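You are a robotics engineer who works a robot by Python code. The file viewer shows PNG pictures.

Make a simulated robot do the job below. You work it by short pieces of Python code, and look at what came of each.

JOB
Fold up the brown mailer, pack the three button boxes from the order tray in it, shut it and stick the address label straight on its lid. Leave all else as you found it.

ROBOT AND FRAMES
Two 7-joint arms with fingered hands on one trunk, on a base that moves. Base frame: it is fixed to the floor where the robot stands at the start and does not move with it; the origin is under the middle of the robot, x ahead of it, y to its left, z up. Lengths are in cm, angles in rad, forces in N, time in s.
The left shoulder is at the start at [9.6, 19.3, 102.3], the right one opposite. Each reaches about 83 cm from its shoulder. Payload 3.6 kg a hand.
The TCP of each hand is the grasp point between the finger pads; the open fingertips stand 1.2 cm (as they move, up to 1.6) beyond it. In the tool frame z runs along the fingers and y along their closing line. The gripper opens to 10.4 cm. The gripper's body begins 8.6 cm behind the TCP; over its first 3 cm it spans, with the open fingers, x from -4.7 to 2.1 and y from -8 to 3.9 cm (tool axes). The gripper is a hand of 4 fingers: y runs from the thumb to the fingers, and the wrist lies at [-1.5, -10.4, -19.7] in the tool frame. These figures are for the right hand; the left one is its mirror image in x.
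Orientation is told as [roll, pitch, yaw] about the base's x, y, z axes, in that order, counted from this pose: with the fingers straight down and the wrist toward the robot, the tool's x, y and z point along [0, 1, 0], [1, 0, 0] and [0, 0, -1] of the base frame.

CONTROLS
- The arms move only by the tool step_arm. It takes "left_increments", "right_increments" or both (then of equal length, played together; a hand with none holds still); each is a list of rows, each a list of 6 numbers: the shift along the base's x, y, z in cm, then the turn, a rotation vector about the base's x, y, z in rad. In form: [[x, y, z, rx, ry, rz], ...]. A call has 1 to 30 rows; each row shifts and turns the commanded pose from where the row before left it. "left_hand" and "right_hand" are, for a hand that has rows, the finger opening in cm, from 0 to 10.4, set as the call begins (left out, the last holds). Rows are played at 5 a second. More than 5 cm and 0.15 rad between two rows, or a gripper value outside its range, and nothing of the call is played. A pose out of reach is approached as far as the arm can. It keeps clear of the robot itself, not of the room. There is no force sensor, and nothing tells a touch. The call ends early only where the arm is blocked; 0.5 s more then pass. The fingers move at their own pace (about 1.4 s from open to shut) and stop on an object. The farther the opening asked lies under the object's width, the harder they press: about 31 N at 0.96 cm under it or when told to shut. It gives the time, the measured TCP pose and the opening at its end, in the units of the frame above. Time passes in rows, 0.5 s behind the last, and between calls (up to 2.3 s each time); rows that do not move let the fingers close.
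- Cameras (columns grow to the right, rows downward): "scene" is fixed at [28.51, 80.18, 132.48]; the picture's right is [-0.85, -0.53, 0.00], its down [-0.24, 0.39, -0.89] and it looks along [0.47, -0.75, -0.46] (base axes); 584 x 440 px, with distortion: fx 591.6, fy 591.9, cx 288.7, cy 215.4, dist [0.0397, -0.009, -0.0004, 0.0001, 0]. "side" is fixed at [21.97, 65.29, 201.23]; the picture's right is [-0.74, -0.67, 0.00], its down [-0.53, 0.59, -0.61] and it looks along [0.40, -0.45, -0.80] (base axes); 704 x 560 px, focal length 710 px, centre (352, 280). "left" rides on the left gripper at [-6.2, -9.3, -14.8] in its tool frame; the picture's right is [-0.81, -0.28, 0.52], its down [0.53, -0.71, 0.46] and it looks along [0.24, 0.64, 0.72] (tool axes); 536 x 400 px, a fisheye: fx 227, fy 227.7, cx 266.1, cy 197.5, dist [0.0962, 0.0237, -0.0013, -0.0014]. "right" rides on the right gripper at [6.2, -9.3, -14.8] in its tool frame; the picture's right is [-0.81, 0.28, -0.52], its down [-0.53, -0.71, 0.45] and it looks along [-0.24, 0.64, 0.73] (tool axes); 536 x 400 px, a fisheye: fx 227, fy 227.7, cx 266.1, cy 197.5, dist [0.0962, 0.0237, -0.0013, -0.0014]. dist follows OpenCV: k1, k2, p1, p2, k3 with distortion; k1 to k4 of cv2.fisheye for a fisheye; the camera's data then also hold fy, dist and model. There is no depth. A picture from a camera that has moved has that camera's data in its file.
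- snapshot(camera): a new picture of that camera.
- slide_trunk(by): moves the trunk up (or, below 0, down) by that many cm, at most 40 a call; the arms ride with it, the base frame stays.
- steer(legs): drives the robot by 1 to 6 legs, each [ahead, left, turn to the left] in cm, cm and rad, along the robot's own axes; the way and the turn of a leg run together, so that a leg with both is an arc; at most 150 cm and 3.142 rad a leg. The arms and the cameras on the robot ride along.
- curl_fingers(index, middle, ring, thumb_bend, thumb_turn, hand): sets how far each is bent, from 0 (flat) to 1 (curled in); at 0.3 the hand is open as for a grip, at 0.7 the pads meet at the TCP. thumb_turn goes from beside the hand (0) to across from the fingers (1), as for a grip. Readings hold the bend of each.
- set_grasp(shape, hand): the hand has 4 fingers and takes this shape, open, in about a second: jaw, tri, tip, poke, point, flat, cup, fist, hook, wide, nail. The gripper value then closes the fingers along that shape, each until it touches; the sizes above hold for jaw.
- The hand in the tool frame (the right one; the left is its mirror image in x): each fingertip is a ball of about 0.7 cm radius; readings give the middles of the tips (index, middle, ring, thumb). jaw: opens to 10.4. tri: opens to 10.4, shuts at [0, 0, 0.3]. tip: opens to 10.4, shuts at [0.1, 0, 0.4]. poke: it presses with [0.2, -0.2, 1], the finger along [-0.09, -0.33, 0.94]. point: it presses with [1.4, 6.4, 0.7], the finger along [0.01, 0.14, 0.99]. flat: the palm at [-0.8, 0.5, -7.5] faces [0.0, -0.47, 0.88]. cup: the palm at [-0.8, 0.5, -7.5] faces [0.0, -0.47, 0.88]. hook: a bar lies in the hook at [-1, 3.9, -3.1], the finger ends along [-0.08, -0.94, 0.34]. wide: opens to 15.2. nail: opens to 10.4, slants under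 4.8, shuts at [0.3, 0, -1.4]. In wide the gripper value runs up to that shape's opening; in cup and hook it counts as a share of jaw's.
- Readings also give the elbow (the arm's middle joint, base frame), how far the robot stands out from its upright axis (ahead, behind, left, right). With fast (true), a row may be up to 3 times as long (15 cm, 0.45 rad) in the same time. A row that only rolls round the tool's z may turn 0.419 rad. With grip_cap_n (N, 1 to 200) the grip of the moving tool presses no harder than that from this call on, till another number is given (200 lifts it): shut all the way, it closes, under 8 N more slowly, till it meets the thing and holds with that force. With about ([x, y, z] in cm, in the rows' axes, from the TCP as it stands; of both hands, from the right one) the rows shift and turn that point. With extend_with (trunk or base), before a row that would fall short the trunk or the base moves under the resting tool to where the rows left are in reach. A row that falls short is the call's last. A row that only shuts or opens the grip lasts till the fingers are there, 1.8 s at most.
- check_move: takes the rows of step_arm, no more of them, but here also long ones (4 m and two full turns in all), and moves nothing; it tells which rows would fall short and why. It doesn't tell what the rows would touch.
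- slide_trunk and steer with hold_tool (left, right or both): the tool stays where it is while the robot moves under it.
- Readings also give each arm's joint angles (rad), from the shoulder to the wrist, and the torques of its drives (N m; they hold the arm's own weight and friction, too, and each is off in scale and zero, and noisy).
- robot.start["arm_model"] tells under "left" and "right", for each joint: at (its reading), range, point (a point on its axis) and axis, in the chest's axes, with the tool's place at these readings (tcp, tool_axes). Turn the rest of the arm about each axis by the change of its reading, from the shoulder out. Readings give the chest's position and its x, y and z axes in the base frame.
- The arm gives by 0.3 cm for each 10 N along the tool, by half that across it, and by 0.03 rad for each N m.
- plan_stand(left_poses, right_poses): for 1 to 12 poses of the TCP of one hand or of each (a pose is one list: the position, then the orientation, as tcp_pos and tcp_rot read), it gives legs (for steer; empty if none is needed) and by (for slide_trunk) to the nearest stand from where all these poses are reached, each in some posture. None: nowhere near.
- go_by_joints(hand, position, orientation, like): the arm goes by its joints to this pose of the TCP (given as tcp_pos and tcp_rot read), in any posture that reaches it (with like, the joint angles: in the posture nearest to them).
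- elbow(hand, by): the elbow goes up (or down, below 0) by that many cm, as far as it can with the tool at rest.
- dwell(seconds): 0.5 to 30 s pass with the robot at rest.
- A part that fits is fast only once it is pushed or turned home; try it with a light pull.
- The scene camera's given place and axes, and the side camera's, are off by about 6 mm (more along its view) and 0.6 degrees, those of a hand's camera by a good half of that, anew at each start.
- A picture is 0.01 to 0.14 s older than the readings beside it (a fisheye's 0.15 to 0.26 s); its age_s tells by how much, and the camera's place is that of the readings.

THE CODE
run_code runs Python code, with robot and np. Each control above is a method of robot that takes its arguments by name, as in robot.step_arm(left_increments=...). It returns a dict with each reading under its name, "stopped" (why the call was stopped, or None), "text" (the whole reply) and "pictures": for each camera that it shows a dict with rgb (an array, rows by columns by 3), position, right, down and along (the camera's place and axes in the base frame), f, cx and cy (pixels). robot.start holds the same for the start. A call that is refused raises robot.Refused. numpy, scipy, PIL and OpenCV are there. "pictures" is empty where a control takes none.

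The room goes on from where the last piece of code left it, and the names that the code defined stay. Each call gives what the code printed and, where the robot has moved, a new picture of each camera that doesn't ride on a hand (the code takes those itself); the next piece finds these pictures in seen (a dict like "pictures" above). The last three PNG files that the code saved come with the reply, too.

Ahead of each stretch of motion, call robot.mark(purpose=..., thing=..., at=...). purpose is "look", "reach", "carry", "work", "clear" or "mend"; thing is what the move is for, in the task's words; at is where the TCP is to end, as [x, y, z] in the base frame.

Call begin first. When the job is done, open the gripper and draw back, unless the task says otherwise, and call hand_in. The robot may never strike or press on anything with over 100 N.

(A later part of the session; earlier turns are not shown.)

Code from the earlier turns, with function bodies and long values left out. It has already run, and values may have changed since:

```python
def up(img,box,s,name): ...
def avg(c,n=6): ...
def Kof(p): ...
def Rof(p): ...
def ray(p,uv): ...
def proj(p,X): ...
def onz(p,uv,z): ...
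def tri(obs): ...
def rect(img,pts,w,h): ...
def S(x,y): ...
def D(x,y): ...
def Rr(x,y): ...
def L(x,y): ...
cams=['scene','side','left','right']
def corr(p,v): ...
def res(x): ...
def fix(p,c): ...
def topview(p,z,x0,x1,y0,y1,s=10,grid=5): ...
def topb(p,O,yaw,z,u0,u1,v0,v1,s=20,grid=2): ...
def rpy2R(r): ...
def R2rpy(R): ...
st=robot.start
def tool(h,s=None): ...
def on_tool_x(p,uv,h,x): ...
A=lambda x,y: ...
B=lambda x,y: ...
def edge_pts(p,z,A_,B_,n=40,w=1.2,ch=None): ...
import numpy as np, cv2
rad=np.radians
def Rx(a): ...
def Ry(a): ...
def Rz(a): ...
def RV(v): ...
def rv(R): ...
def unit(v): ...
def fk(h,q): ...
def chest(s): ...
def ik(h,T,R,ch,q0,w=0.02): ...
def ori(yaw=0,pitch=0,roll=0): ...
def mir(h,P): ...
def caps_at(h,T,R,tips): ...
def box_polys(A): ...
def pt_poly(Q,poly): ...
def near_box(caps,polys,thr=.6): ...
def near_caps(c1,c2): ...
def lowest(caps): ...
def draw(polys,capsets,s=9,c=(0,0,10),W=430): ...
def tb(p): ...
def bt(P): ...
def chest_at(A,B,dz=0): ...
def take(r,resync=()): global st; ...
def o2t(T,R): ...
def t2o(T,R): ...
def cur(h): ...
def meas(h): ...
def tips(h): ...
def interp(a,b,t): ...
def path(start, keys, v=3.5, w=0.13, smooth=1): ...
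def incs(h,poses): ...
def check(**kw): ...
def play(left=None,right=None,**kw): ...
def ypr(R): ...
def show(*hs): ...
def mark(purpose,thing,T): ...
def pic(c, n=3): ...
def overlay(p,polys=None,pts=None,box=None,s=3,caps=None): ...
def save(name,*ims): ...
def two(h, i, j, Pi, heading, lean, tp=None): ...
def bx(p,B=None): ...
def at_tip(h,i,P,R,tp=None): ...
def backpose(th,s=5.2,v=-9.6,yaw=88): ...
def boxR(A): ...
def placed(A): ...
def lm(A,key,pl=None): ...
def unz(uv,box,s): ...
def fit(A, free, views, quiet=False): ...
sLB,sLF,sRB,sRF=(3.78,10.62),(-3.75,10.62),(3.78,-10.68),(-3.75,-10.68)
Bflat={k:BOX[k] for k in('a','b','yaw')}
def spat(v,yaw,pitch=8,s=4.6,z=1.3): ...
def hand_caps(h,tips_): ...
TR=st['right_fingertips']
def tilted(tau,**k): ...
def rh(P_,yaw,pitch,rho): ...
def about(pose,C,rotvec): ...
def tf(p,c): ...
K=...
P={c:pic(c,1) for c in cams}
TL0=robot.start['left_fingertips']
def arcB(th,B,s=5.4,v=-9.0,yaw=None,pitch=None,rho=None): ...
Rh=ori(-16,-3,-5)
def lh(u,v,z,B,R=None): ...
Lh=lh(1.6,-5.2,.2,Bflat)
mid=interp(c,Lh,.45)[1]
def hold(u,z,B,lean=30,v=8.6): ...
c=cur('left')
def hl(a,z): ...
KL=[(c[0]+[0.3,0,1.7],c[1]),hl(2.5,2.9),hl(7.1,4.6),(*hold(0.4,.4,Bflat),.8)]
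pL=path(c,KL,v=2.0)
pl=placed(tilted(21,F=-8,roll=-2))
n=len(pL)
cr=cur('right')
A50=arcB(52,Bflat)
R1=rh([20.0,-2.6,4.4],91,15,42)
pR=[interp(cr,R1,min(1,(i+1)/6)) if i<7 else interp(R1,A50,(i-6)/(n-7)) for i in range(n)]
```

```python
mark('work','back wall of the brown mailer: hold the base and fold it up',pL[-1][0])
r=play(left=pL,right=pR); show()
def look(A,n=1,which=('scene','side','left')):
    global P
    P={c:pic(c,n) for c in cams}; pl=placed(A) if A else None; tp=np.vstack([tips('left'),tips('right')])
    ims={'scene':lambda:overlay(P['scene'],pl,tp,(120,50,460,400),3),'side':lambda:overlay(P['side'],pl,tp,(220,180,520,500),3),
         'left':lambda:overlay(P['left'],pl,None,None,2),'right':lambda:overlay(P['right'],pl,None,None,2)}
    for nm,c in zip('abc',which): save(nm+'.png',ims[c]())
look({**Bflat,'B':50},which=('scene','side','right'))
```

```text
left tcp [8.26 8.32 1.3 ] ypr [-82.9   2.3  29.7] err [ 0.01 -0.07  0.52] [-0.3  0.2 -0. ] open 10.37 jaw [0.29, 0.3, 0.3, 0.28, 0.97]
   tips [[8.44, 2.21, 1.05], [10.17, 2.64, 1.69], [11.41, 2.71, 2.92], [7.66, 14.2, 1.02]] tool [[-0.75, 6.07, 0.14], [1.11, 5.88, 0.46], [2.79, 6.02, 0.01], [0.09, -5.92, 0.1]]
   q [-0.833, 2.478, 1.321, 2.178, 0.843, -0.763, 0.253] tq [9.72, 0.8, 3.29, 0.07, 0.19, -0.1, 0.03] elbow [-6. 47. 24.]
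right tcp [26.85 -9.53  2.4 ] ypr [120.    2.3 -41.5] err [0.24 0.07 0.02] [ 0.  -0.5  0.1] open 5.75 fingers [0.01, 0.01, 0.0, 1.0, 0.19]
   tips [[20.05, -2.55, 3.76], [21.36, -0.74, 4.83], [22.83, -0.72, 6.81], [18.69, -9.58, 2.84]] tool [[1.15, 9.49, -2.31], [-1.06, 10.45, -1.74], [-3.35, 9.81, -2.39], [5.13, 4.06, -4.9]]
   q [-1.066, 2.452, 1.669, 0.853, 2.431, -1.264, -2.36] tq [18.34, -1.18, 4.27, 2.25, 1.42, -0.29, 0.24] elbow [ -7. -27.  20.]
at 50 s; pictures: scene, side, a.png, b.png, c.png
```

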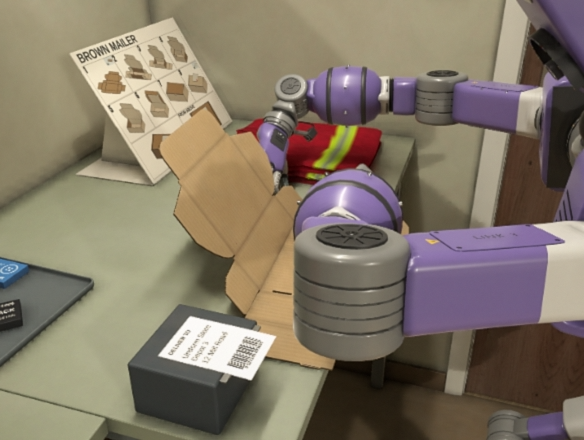

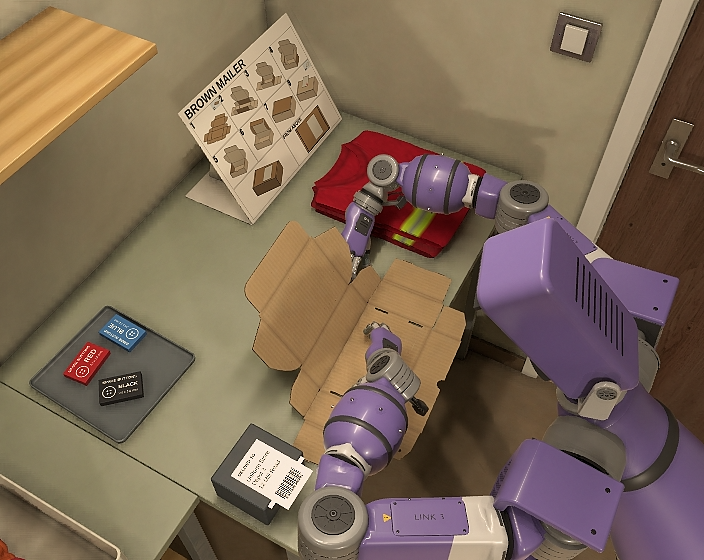

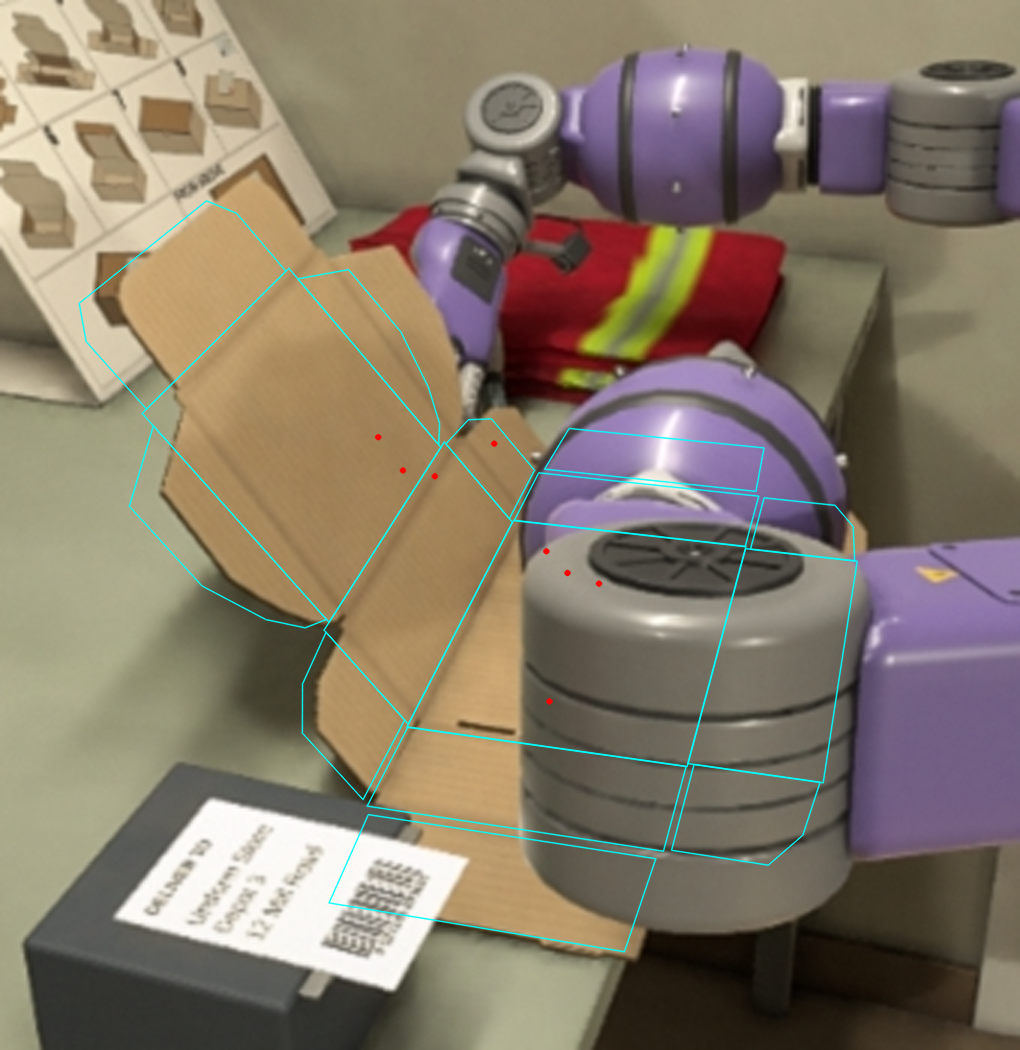

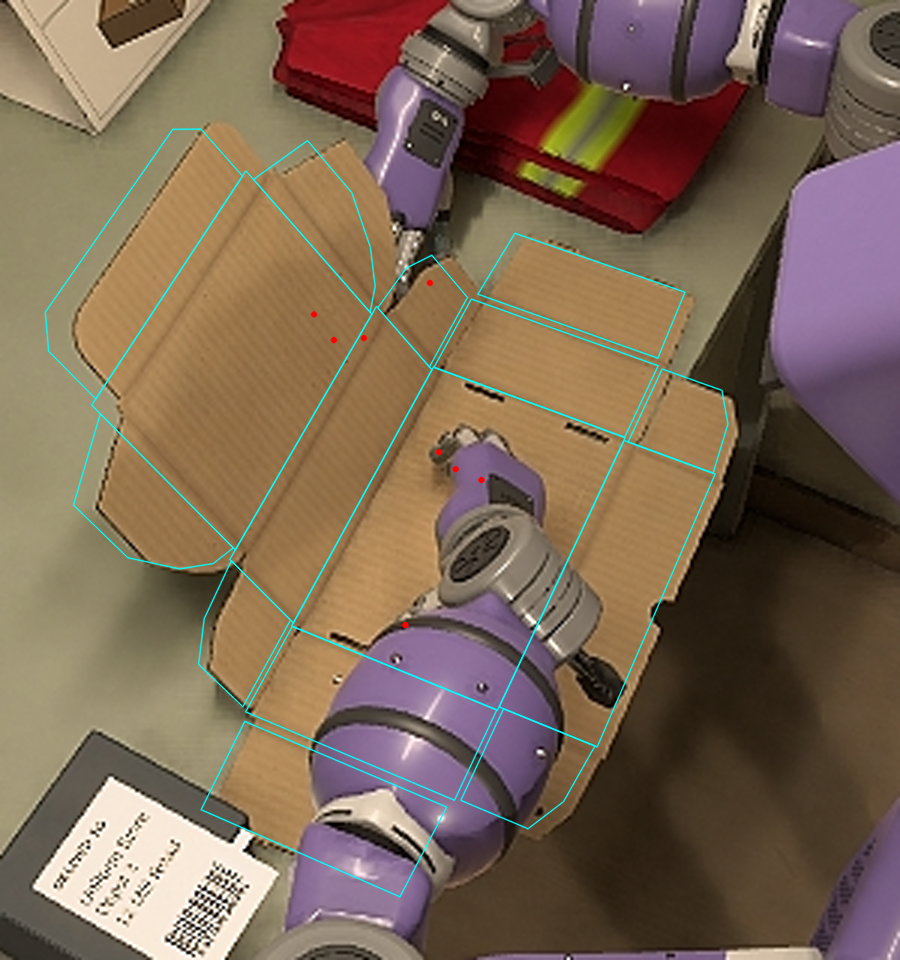

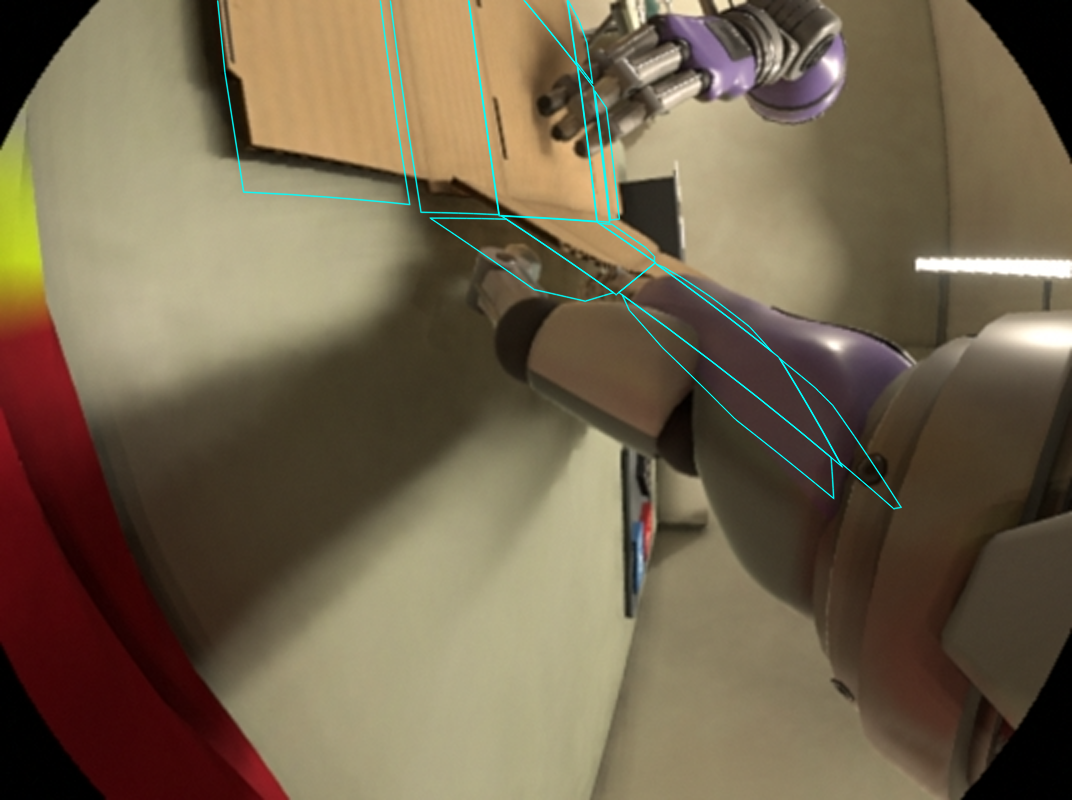

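```python
SC=((120,50),3); SD=((220,180),3); HC=((0,0),2)
V=[(P['side'],*SD,[(sRB,(484,391)),(sRF,(586,432)),(('dL',2),(97,510)),(('lid',2),(121,405)),(('lid',3),(240,558)),(('iR',1),(692,302)),((-12.7,0),(652,612))]),
   (P['scene'],*SC,[(sLB,(486,727)),(('dL',2),(162,492)),(('lid',2),(178,398)),(('iL',1),(637,957)),(('lid',3),(343,620))]),
   (P['right'],*HC,[(sRB,(500,128)),(('iR',2),(250,146))])]
BOX=fit({**Bflat,'B':53},['a','b','yaw','z','tilt','roll','B','lid'],V)
B1={k:BOX[k] for k in('a','b','yaw')}; B2=dict(a=4.6,b=5.7,yaw=0)
Lc=cur('left')
def carry(pose,Ba,Bb):
    Q=Rz(rad(Bb['yaw']-Ba['yaw'])); return Q@(pose[0]-[Ba['a'],Ba['b'],0])+[Bb['a'],Bb['b'],0],Q@pose[1]
pL=[];pR=[]
for th,t in [(62,0),(69,0),(76,0),(82,.08),(86,.28),(90,.5),(94,.72),(98,.92),(104,1),(110,1),(116,1),(120,1),(122,1)]:
    Bt={k:B1[k]+(B2[k]-B1[k])*t for k in B2}
    pL.append(carry((Lc[0]+[0,0,-.15],Lc[1]),B1,Bt)); pR.append(arcB(th,Bt,v=np.interp(th,[60,100],[-8.9,-7.5])))
check(left=pL,right=pR)
pl=placed({**B2,'B':122}); cl=caps_at('left',pL[-1][0]+[0,0,.55],pL[-1][1],TL0); cr=caps_at('right',*pR[-1],TR)
print(near_box(cl,{k:v for k,v in pl.items() if k!='base'},1.0),near_box(cr,pl),near_caps(cl,cr))
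```

```text
{'a': 7.13, 'b': 5.91, 'yaw': 4.06, 'z': 0.28, 'tilt': 1.44, 'roll': 0.1, 'B': 47.89, 'lid': 8.16} res cm [0.2 0.1 0.1 0.2 0.3 0.2 0.2 0.2 0.1 0.2 0.1 0.2 0.1 0.1]
left every row is in reach
left fingertips at the last pose, as now bent (base frame): [[66.4, 3.1, 80.6], [68.1, 3.7, 81.3], [69.3, 4.0, 82.5], [63.8, 14.7, 80.5]]
right every row is in reach
right fingertips at the last pose, as now bent (base frame): [[71.4, 0.2, 85.4], [71.2, 2.3, 86.7], [72.1, 2.8, 88.8], [73.2, -6.8, 84.7]]
{('ring1', 'B'): 0.9, ('ring1', 'lid'): 0.1, ('ring2', 'B'): 0.4, ('ring2', 'lid'): 0.3, ('palm', 'lid'): -0.7, ('heel', 'lid'): -0.5, ('flange', 'lid'): -1.1, ('flange', 'dL'): -1.0, ('flange', 'tuck'): -0.8, ('wrist', 'lid'): -0.6, ('wrist', 'dL'): -0.2, ('wrist', 'tuck'): -1.4} {('index2', 'B'): 0.2} (2.4, 'ring2', 'middle2')
at 50 s; pictures: scene, side
```

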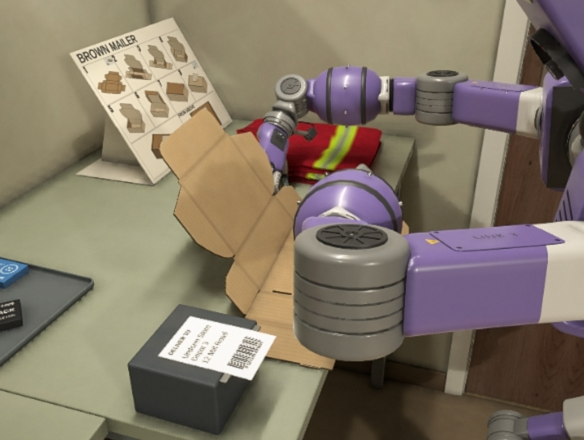

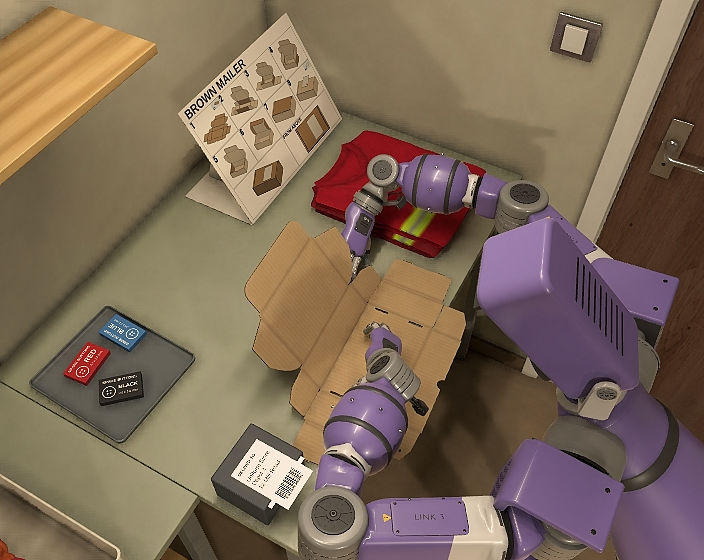

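```python
def leanby(pose,dl,tp=TL0):
    a=pose[0]+pose[1]@tp[3]; b=pose[0]+pose[1]@tp[0]; return about(pose,a,unit(b-a)*rad(dl))
pL=[leanby(p,np.interp(i,[4,11],[0,9])) for i,p in enumerate(pL)]
print(ypr(pL[-1][1]))
cl=caps_at('left',pL[-1][0]+[0,0,.55],pL[-1][1],TL0)
print(near_box(cl,{k:v for k,v in pl.items() if k!='base'},1.0))
chk=robot.check_move(left_increments=incs('left',pL))['text']; print(chk)
if 'every row' in chk:
    mark('work','back wall of the brown mailer: fold it up',pR[-1][0])
    r=play(left=pL,right=pR); show()
    look({**B2,'B':122},which=('scene','side','right'))
```

```text
[-87.3   2.4  38.9]
{('ring1', 'lid'): 0.9, ('ring2', 'B'): 0.6, ('ring2', 'lid'): 0.8, ('palm', 'lid'): 0.7, ('wrist', 'tuck'): 0.8}
every row is in reach
left fingertips at the last pose, as now bent (base frame): [[66.4, 3.1, 80.5], [67.9, 3.7, 81.6], [69.0, 3.9, 82.9], [63.8, 14.7, 80.5]]
left tcp [5.93 8.18 1.34] ypr [-87.5   3.   38.9] err [0.1  0.09 0.7 ] [-0.7  0.  -0.2] open 9.25 jaw [0.36, 0.3, 0.3, 0.38, 0.98]
   tips [[5.93, 3.05, 0.8], [7.34, 2.38, 1.99], [8.36, 2.36, 3.4], [5.77, 13.97, 1.0]] tool [[-0.69, 5.09, 0.49], [1.11, 5.88, 0.46], [2.79, 6.02, 0.01], [0.05, -5.8, 0.09]]
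   q [-0.911, 2.442, 1.335, 2.328, 0.562, -0.846, 0.309] tq [8.18, 1.31, 2.83, 0.01, 0.48, -0.09, 0.15] elbow [-6. 47. 22.]
right tcp [17.94 -7.34  6.52] ypr [130.1  -9.8 -52.9] err [0.15 0.09 0.16] [ 0.2  0.1 -0.4] open 5.8 fingers [0.03, 0.02, 0.0, 1.0, 0.18]
   tips [[10.16, -1.73, 5.44], [10.62, 0.43, 6.72], [11.35, 0.67, 8.91], [10.1, -8.87, 4.71]] tool [[1.0, 9.35, -2.18], [-1.24, 10.46, -1.69], [-3.35, 9.81, -2.39], [5.11, 4.12, -4.89]]
   q [-0.946, 2.087, 1.546, 1.578, 2.4, -0.981, -2.433] tq [12.05, -1.6, 4.64, 1.7, 0.63, -0.57, 0.11] elbow [-15. -35.  22.]
at 55 s; pictures: scene, side, a.png, b.png, c.png
```

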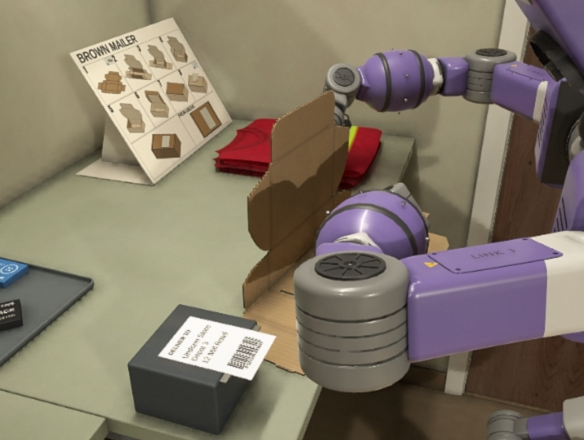

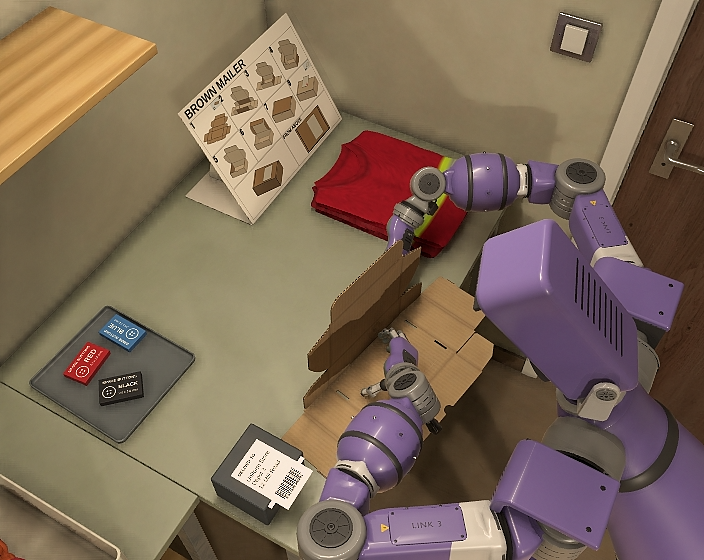

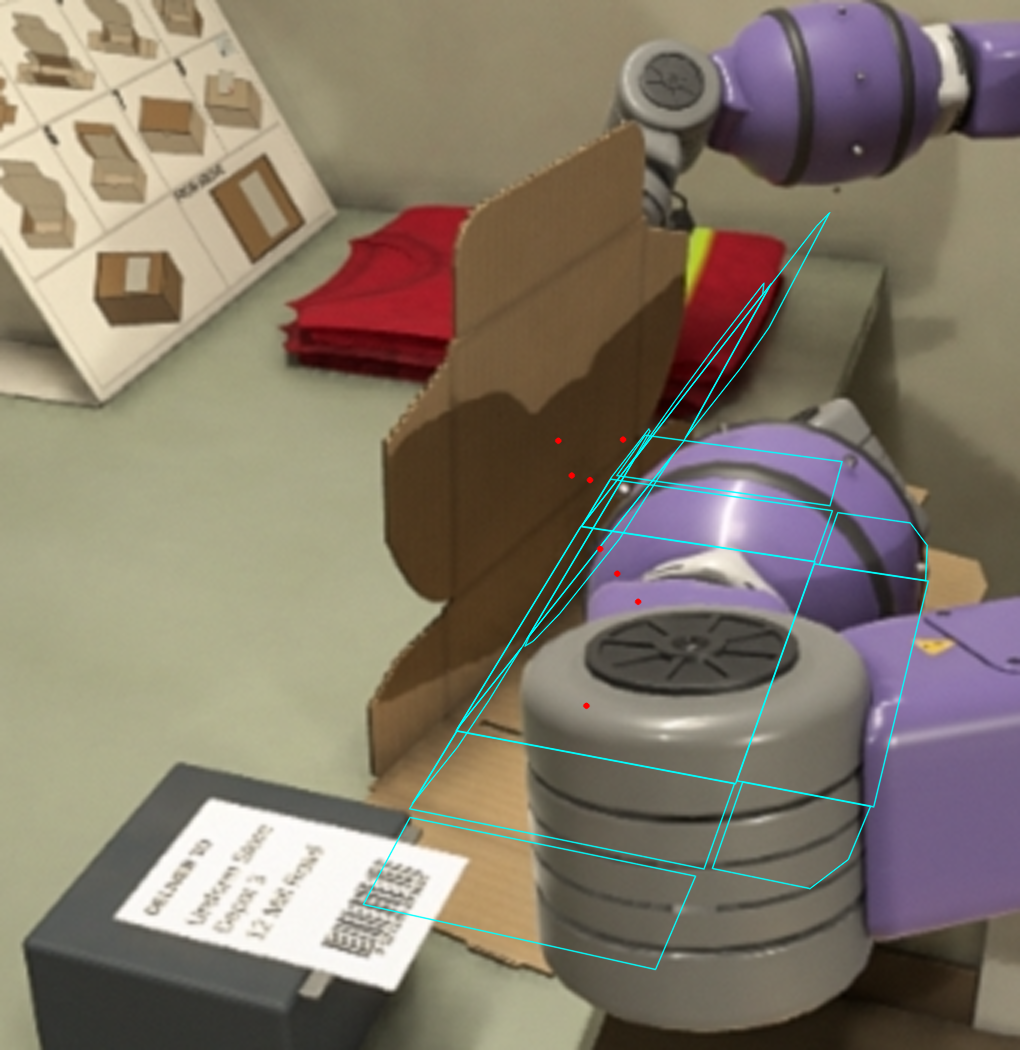

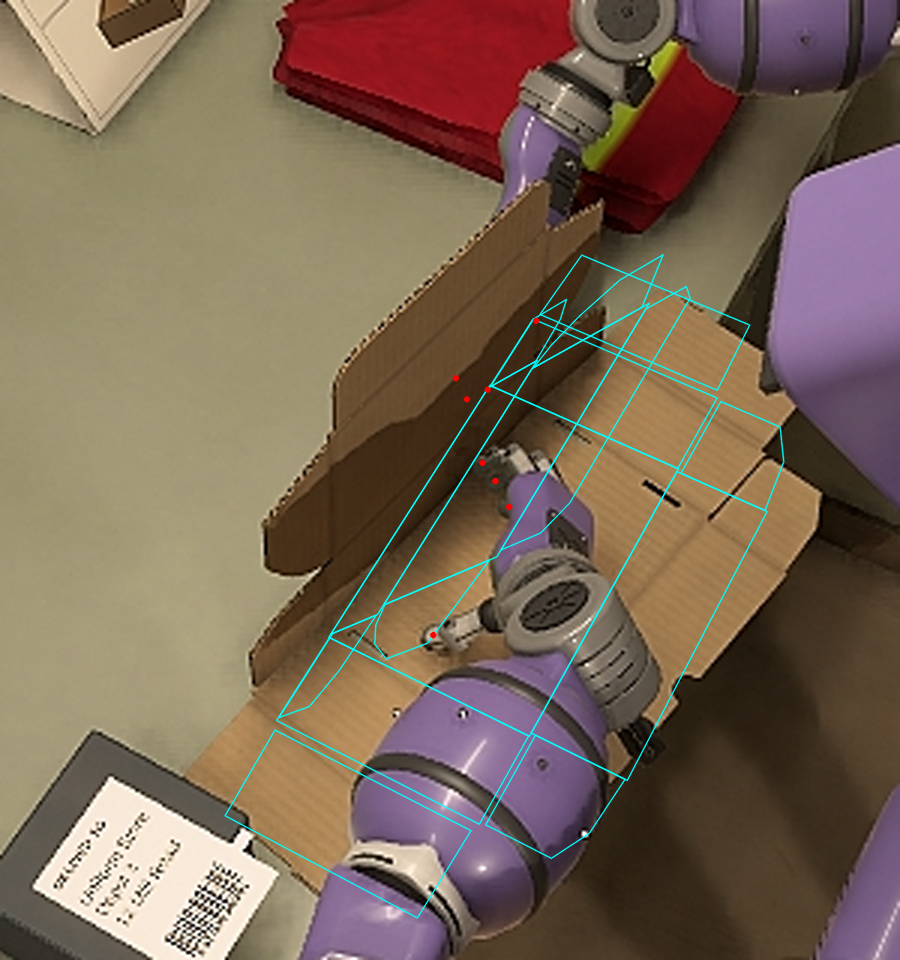

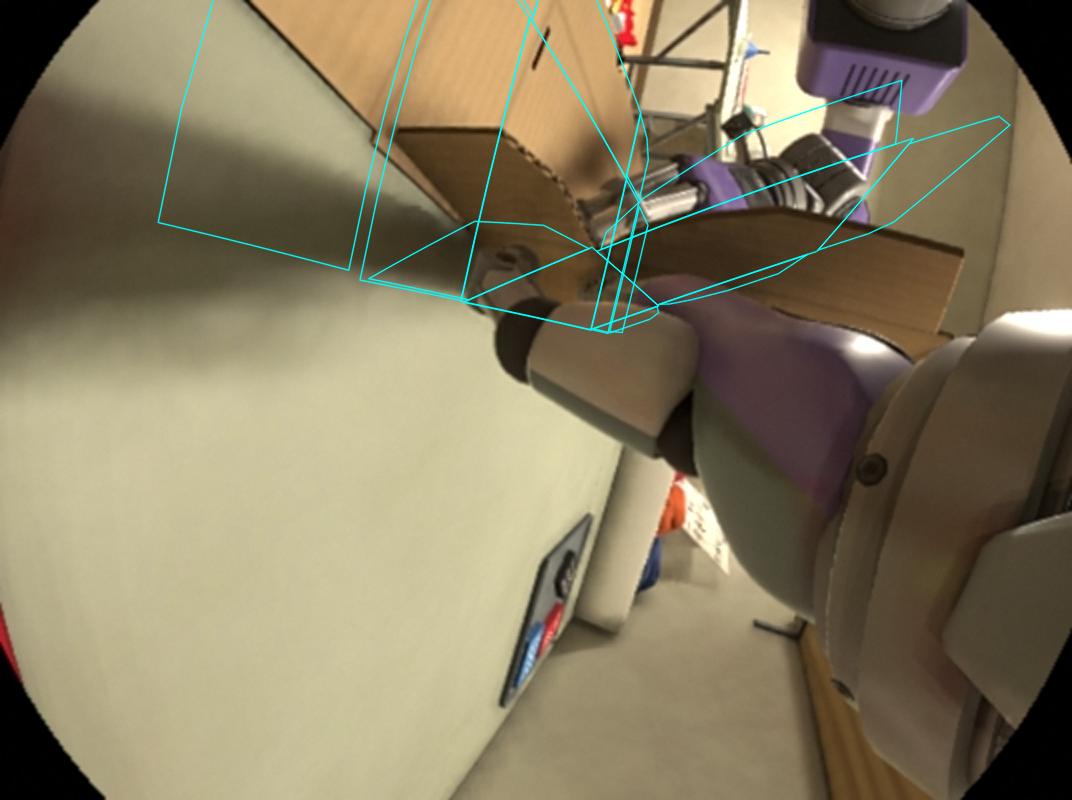

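```python
V=[(P['side'],*SD,[(sRB,(573,432)),(sRF,(661,493)),(sLB,(368,642)),(('dL',2),(265,522)),(('lid',2),(329,435)),(('lid',3),(322,568)),(('dR',2),(602,203)),((-12.7,0),(678,679)),(('eBL',4),(254,684)),(('eBL',3),(250,657)),(('F',1),(787,572)),((-7.25,-11.1),(709,519))]),
   (P['scene'],*SC,[(('dL',2),(385,441)),(('lid',2),(450,340)),(('lid',3),(445,600)),(('eBL',4),(373,775)),(('eBL',3),(369,705)),(('dR',2),(688,232))]),
   (P['right'],*HC,[(sRF,(541,48)),(('dR',2),(965,250)),(('eBR',4),(398,128)),(('eBR',3),(500,128))])]
BOX=fit({**B2,'yaw':-18,'B':90},['a','b','yaw','B','lid','eBR','dR'],V)
pl=placed(BOX)
for k in ['base','iL','iR','B']: print(k,pl[k].round(1).tolist())
def tobox(Q,B=None):
    B=B or BOX; return (np.array(Q)-[B['a'],B['b'],0])@Rz(rad(B['yaw']))
print(tobox(tips('left')).round(1),tobox(tips('right')).round(1))
save('a.png',overlay(P['side'],pl,None,(220,180,520,500),3)); save('b.png',overlay(P['left'],pl,None,None,2))
save('c.png',draw(pl,[caps_at('left',*meas('left'),st['left_fingertips']),caps_at('right',*meas('right'),TR)],7,(8,3,10)))
```

```text
{'a': 3.46, 'b': 6.49, 'yaw': -11.45, 'B': 89.16, 'lid': 2.8, 'eBR': 4.88, 'dR': 2.48} res cm [0.1 0.1 0.1 0.2 0.1 0.8 0.3 0.1 0.2 0.2 0.1 0.2 0.1 0.1 0.2 0.3 0.1 0.2
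 0.3 0.3 0.1 0.5]
base [[-5.8, -3.1, 0.2], [8.2, -5.9, 0.2], [12.7, 16.0, 0.2], [-1.3, 18.9, 0.2]]
iL [[0.4, 25.9, 0.2], [1.9, 32.0, 0.2], [14.8, 29.4, 0.2], [13.8, 23.2, 0.2]]
iR [[-6.9, -10.2, 0.2], [-7.9, -16.4, 0.2], [5.0, -19.0, 0.2], [6.5, -12.9, 0.2]]
B [[8.3, -5.7, 0.2], [8.4, -5.7, 6.7], [12.7, 15.8, 6.7], [12.6, 15.8, 0.2]]
[[ 3.1 -2.9  0.8]
 [ 4.6 -3.3  2. ]
 [ 5.6 -3.1  3.4]
 [ 0.8  7.8  1. ]] [[  8.2  -6.7   5.4]
 [  8.2  -4.5   6.7]
 [  8.9  -4.1   8.9]
 [  9.6 -13.7   4.7]]
at 55 s; pictures: a.png, b.png, c.png
```

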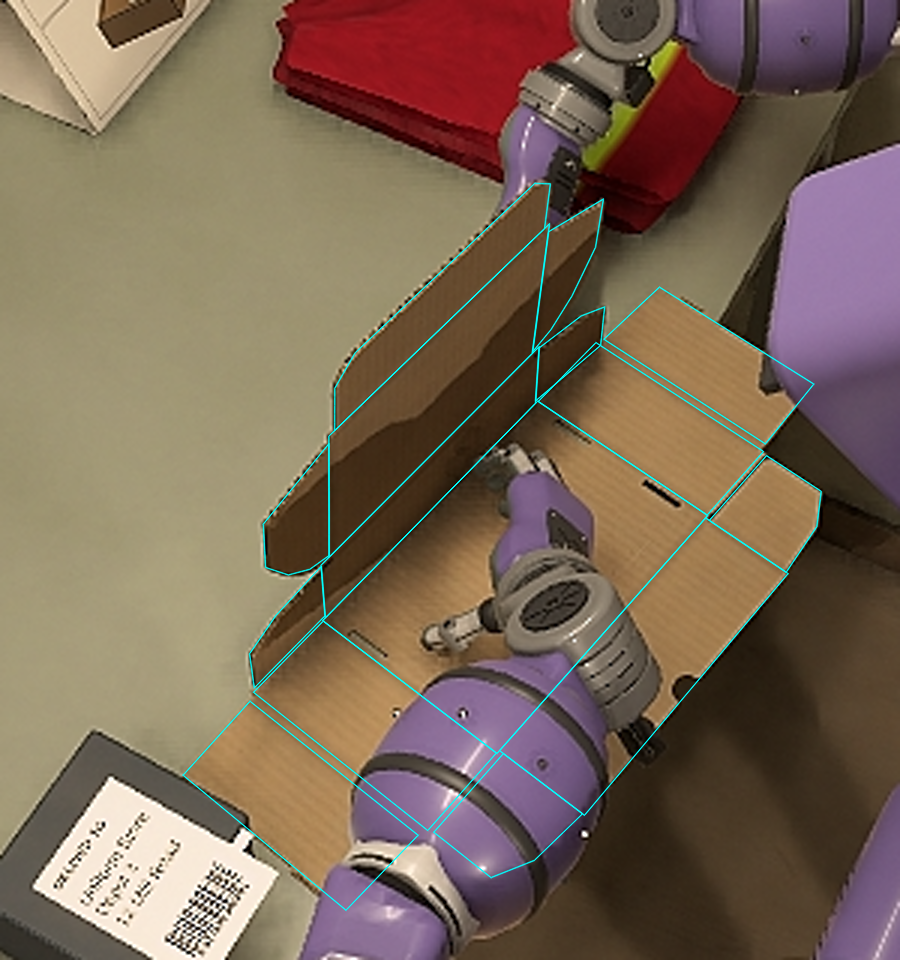

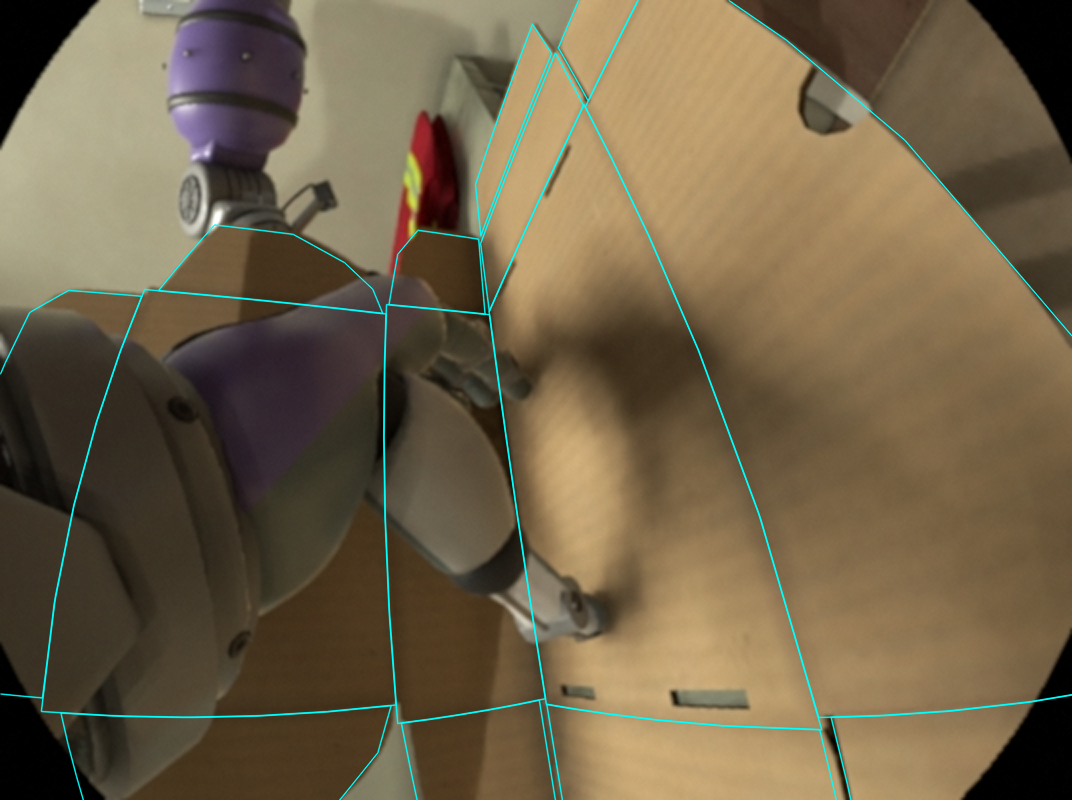

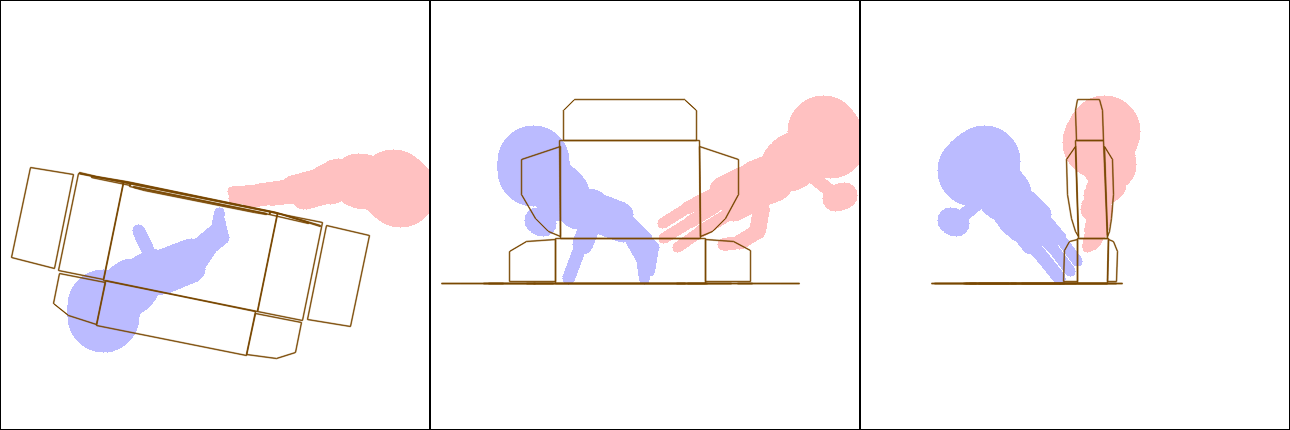

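```python
B1={k:BOX[k] for k in('a','b','yaw')}
KR=[arcB(75,B1,v=-6,yaw=108,rho=64,pitch=10),arcB(58,B1,v=-2.5,yaw=112,rho=60,pitch=13),arcB(55,B1,v=1.5,yaw=113,rho=60,pitch=13)]
pR=path(cur('right'),KR,v=1.6)
c=cur('left'); Lh=hold(-0.4,1.4,B1,lean=33,v=8.2)
pL=[c]*4+path(c,[(c[0]+[-.2,0,1.3],c[1]),Lh],v=1.3)
check(left=pL,right=pR)
for th in (55,65):
    print(near_box(caps_at('right',*pR[-1],TR),placed({**B1,'B':th}),.3))
print(lowest(caps_at('right',*pR[-1],TR)),len(pL),len(pR))
```

```text
left every row is in reach
left fingertips at the last pose, as now bent (base frame): [[63.0, 4.1, 81.6], [64.5, 3.5, 82.6], [65.7, 3.5, 83.8], [62.6, 14.8, 81.8]]
right every row is in reach
right fingertips at the last pose, as now bent (base frame): [[74.5, 8.8, 84.2], [74.4, 10.9, 85.5], [75.3, 11.2, 87.7], [76.6, 1.9, 83.0]]
{('index1', 'lid'): 0.2, ('index2', 'B'): 0.2, ('index2', 'lid'): 0.2, ('middle1', 'lid'): -0.6, ('middle2', 'B'): -0.5, ('middle2', 'lid'): -0.5, ('ring1', 'lid'): -0.8, ('ring2', 'lid'): -0.7, ('palm', 'lid'): -1.4, ('palm', 'dR'): 0.2, ('heel', 'lid'): -1.0, ('heel', 'dR'): -0.5, ('flange', 'lid'): -0.1, ('flange', 'dR'): -2.1, ('wrist', 'dR'): 0.1}
{}
(3.0, 'thumb2') 9 9
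at 57 s; pictures: scene, side
```

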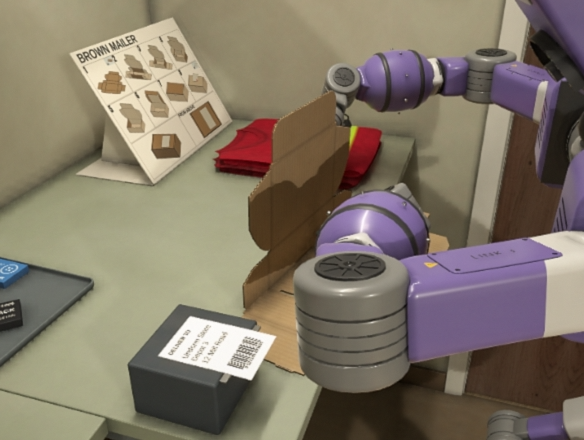

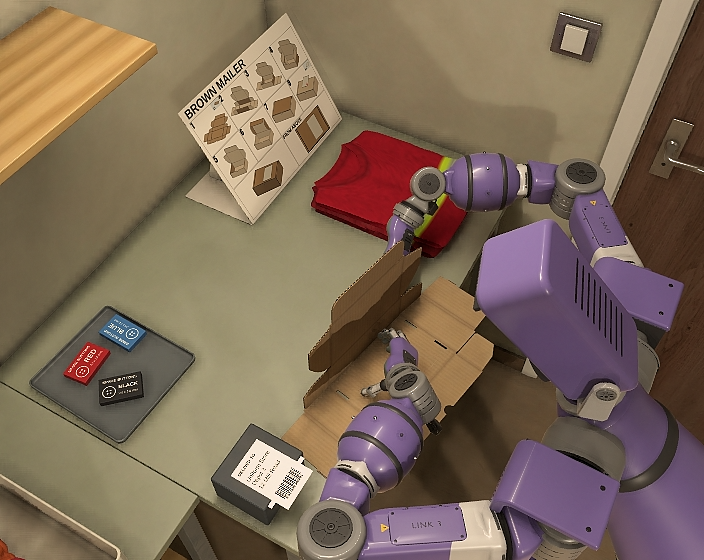

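```python
mark('mend','back wall of the brown mailer: shift the push to its middle',pR[-1][0])
r=play(right=pR); show()
look({**B1,'B':62},which=('scene','side','right'))
```

```text
left tcp [5.9  8.19 1.3 ] ypr [-87.4   2.6  39.3] err [0.07 0.1  0.66] [-0.2 -0.4 -0.1] open 9.0 jaw [0.35, 0.3, 0.3, 0.38, 0.98]
   tips [[5.94, 3.15, 0.85], [7.31, 2.39, 1.92], [8.33, 2.36, 3.34], [5.69, 13.75, 0.96]] tool [[-0.58, 5.01, 0.41], [1.11, 5.88, 0.46], [2.79, 6.02, 0.01], [-0.02, -5.58, 0.09]]
   q [-0.911, 2.445, 1.333, 2.332, 0.553, -0.857, 0.311] tq [8.38, 0.57, 2.99, 0.31, 0.46, 0.13, 0.22] elbow [-7. 47. 22.]
right tcp [23.06  0.71  4.07] ypr [134.3  -3.4 -51.4] err [-0.    0.06  0.06] [-0.1 -0.1 -0.1] open 5.81 fingers [0.01, 0.01, 0.0, 1.0, 0.19]
   tips [[14.58, 5.8, 4.18], [15.12, 7.74, 5.31], [16.21, 8.04, 7.6], [15.25, -1.45, 2.95]] tool [[1.04, 9.54, -2.38], [-0.98, 10.49, -1.76], [-3.35, 9.81, -2.39], [5.12, 3.97, -4.98]]
   q [-1.011, 2.429, 1.56, 1.21, 2.505, -1.068, -2.499] tq [16.23, -2.33, 5.42, 1.63, 0.89, 0.26, 0.15] elbow [ -7. -27.  20.]
at 62 s; pictures: scene, side, a.png, b.png, c.png
```

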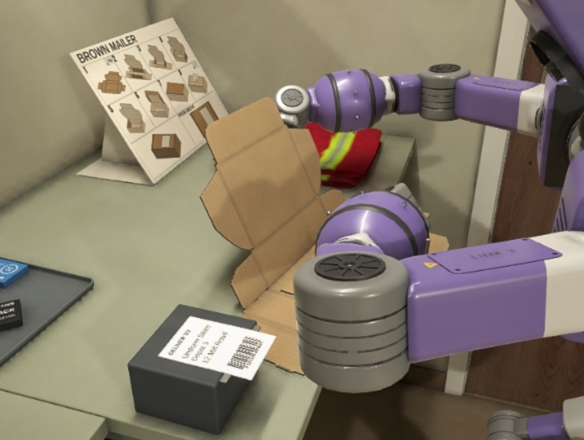

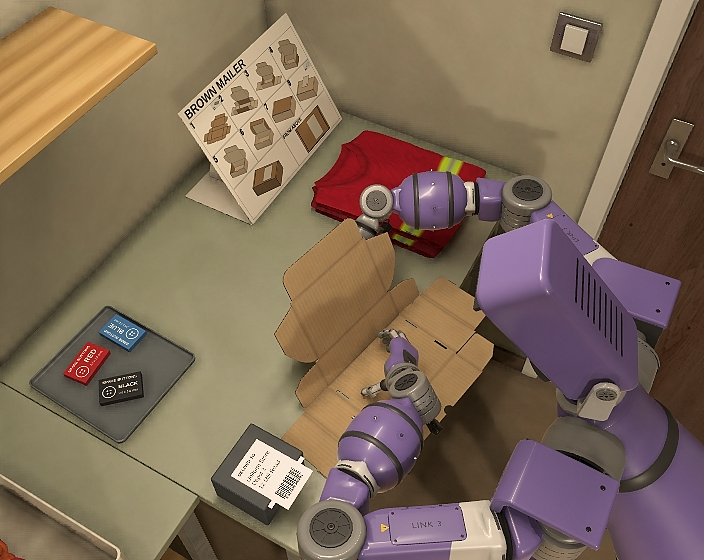

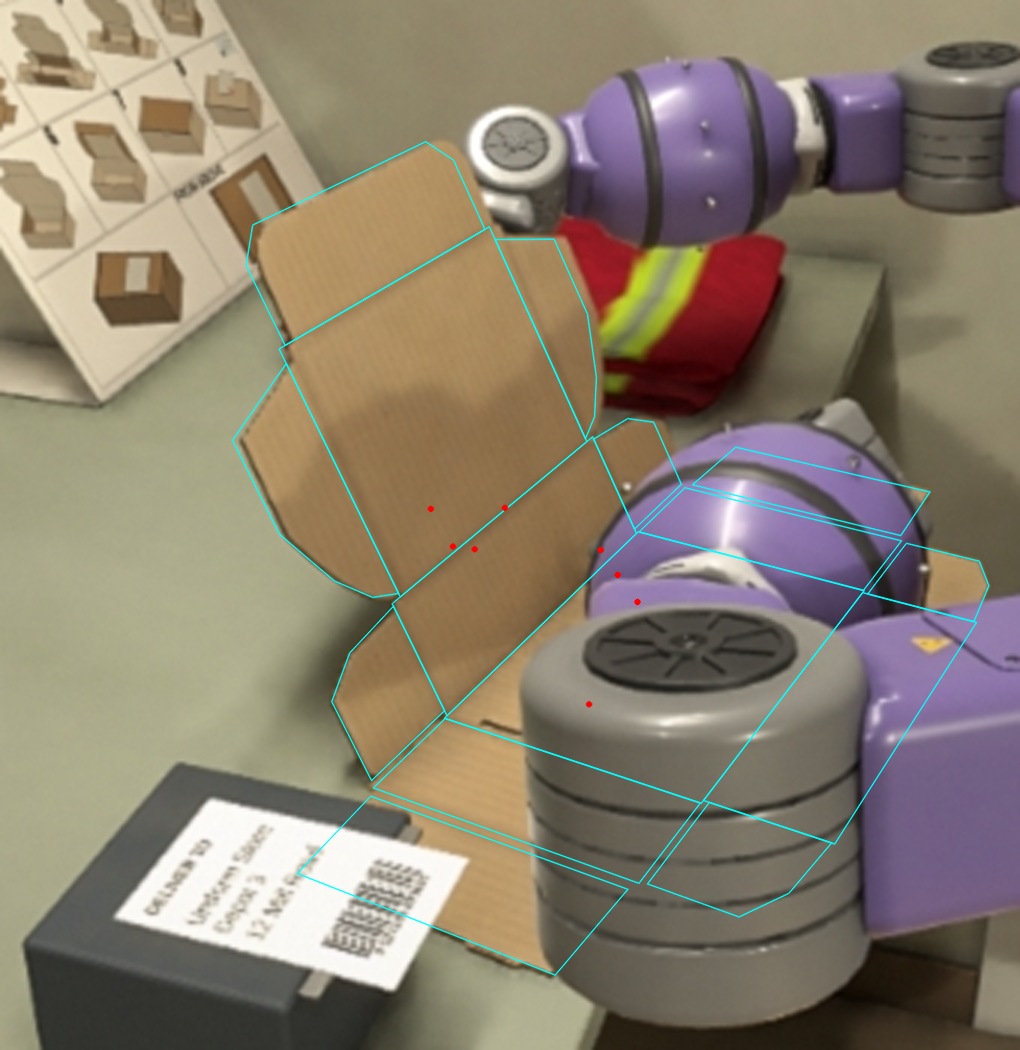

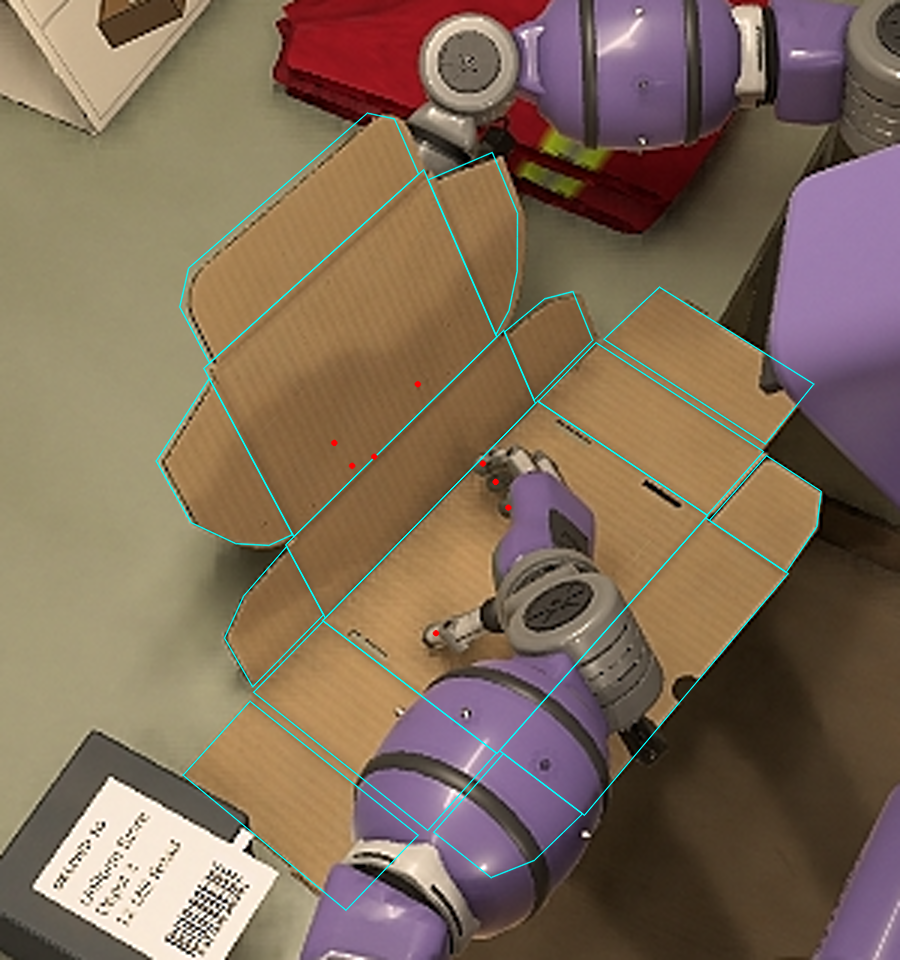

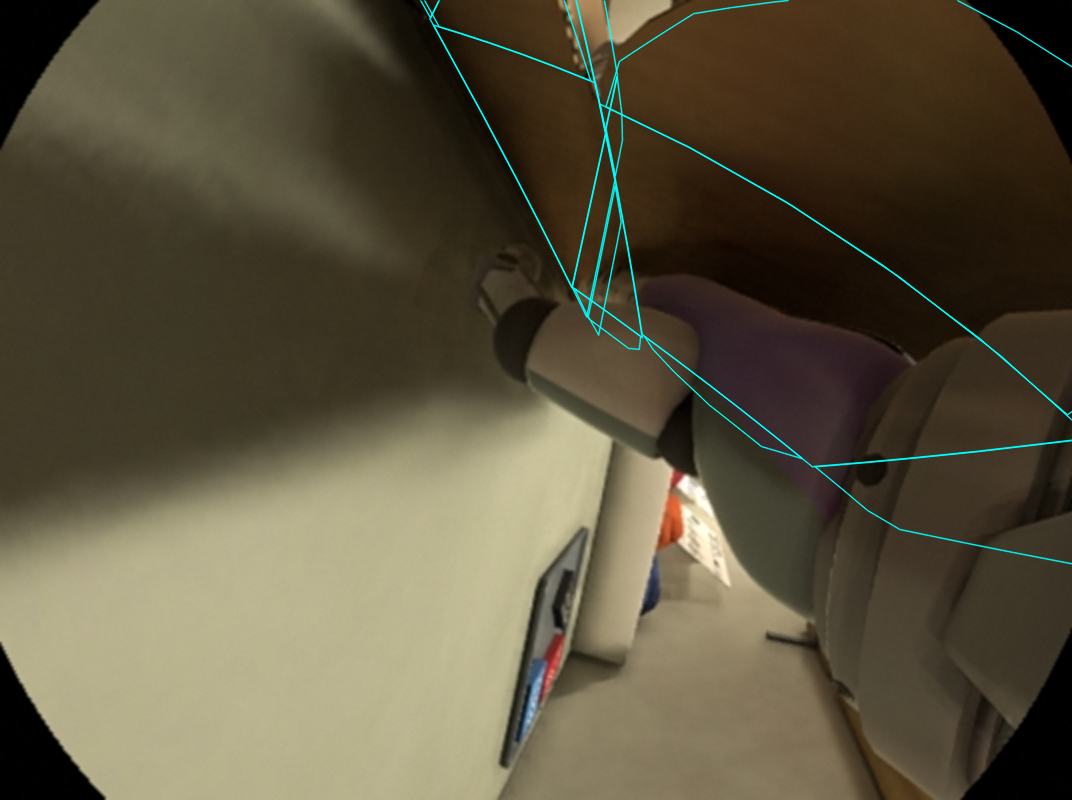

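```python
c=cur('left'); Lh=hold(-0.2,.1,B1,lean=33,v=8.2)
pL=path(c,[(c[0]+[-.3,0,1.4],c[1]),(Lh[0]+[0,0,1.5],Lh[1]),(*Lh,.7)],v=1.3)
mark('mend','base of the brown mailer: hold it anew',Lh[0])
r=play(left=pL); show('left'); print(tobox(tips('left')).round(1))
pR=[arcB(t,B1,v=2.0,yaw=np.interp(t,[60,90,120],[112,104,102]),rho=np.interp(t,[60,90],[60,64]),pitch=np.interp(t,[60,120],[13,8])) for t in (64,72,80,88,96,104,110,115,119,122)]
check(right=pR)
cl=caps_at('left',*meas('left'),st['left_fingertips']); pl=placed({**B1,'B':120,'lid':2})
print(near_box(cl,{k:v for k,v in pl.items() if k!='base'},1.2))
for t,p_ in zip((64,72,80,88,96,104,110,115,119,122),pR): print(t,near_box(caps_at('right',*p_,TR),placed({**B1,'B':t}),.4))
look({**B1,'B':63},which=('side',))
```

```text
left tcp [3.89 8.74 0.96] ypr [-98.7   2.1  33.1] err [ 0.09 -0.04  0.47] [ 0.  -0.1  0.1] open 10.39 jaw [0.3, 0.3, 0.3, 0.28, 0.98]
   tips [[2.74, 2.93, 0.66], [4.18, 2.76, 1.39], [5.31, 2.5, 2.69], [5.02, 14.56, 0.77]] tool [[-0.5, 5.91, 0.29], [1.11, 5.88, 0.46], [2.79, 6.02, 0.01], [0.21, -5.92, 0.11]]
   q [-0.799, 2.384, 1.225, 2.288, 0.885, -0.576, 0.0] tq [9.35, 0.4, 4.38, -0.01, 0.04, -0.04, -0.01] elbow [-8. 49. 26.]
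[[ 0.  -3.6  0.7]
 [ 1.4 -3.5  1.4]
 [ 2.6 -3.5  2.7]
 [-0.1  8.2  0.8]]
right every row is in reach
right fingertips at the last pose, as now bent (base frame): [[68.3, 9.0, 85.4], [68.5, 11.2, 86.6], [69.5, 11.6, 88.8], [69.6, 1.9, 84.7]]
{('flange', 'lid'): 1.1, ('wrist', 'lid'): 1.2, ('wrist', 'tuck'): 0.2}
64 {('index2', 'B'): 0.2, ('index2', 'lid'): 0.3, ('middle1', 'lid'): -0.1, ('middle2', 'B'): -0.3, ('middle2', 'lid'): -0.3, ('ring1', 'lid'): 0.0, ('ring2', 'lid'): -0.1, ('palm', 'lid'): -0.3, ('heel', 'lid'): 0.3, ('flange', 'dR'): -0.7, ('wrist', 'dR'): 0.1}
72 {('index2', 'B'): 0.2, ('middle1', 'lid'): 0.2, ('middle2', 'B'): -0.0, ('middle2', 'lid'): -0.1, ('ring2', 'lid'): 0.4, ('palm', 'lid'): 0.3, ('flange', 'dR'): 0.4}
80 {('index2', 'B'): 0.2, ('middle2', 'B'): 0.2, ('middle2', 'lid'): 0.2}
88 {('index2', 'B'): 0.2, ('middle2', 'B'): 0.4, ('middle2', 'lid'): 0.4}
96 {('index2', 'B'): 0.2}
104 {('index2', 'B'): 0.2}
110 {('index2', 'B'): 0.2}
115 {('index2', 'B'): 0.2}
119 {('index2', 'B'): 0.2}
122 {('index2', 'B'): 0.2}
at 64 s; pictures: scene, side, a.png
```

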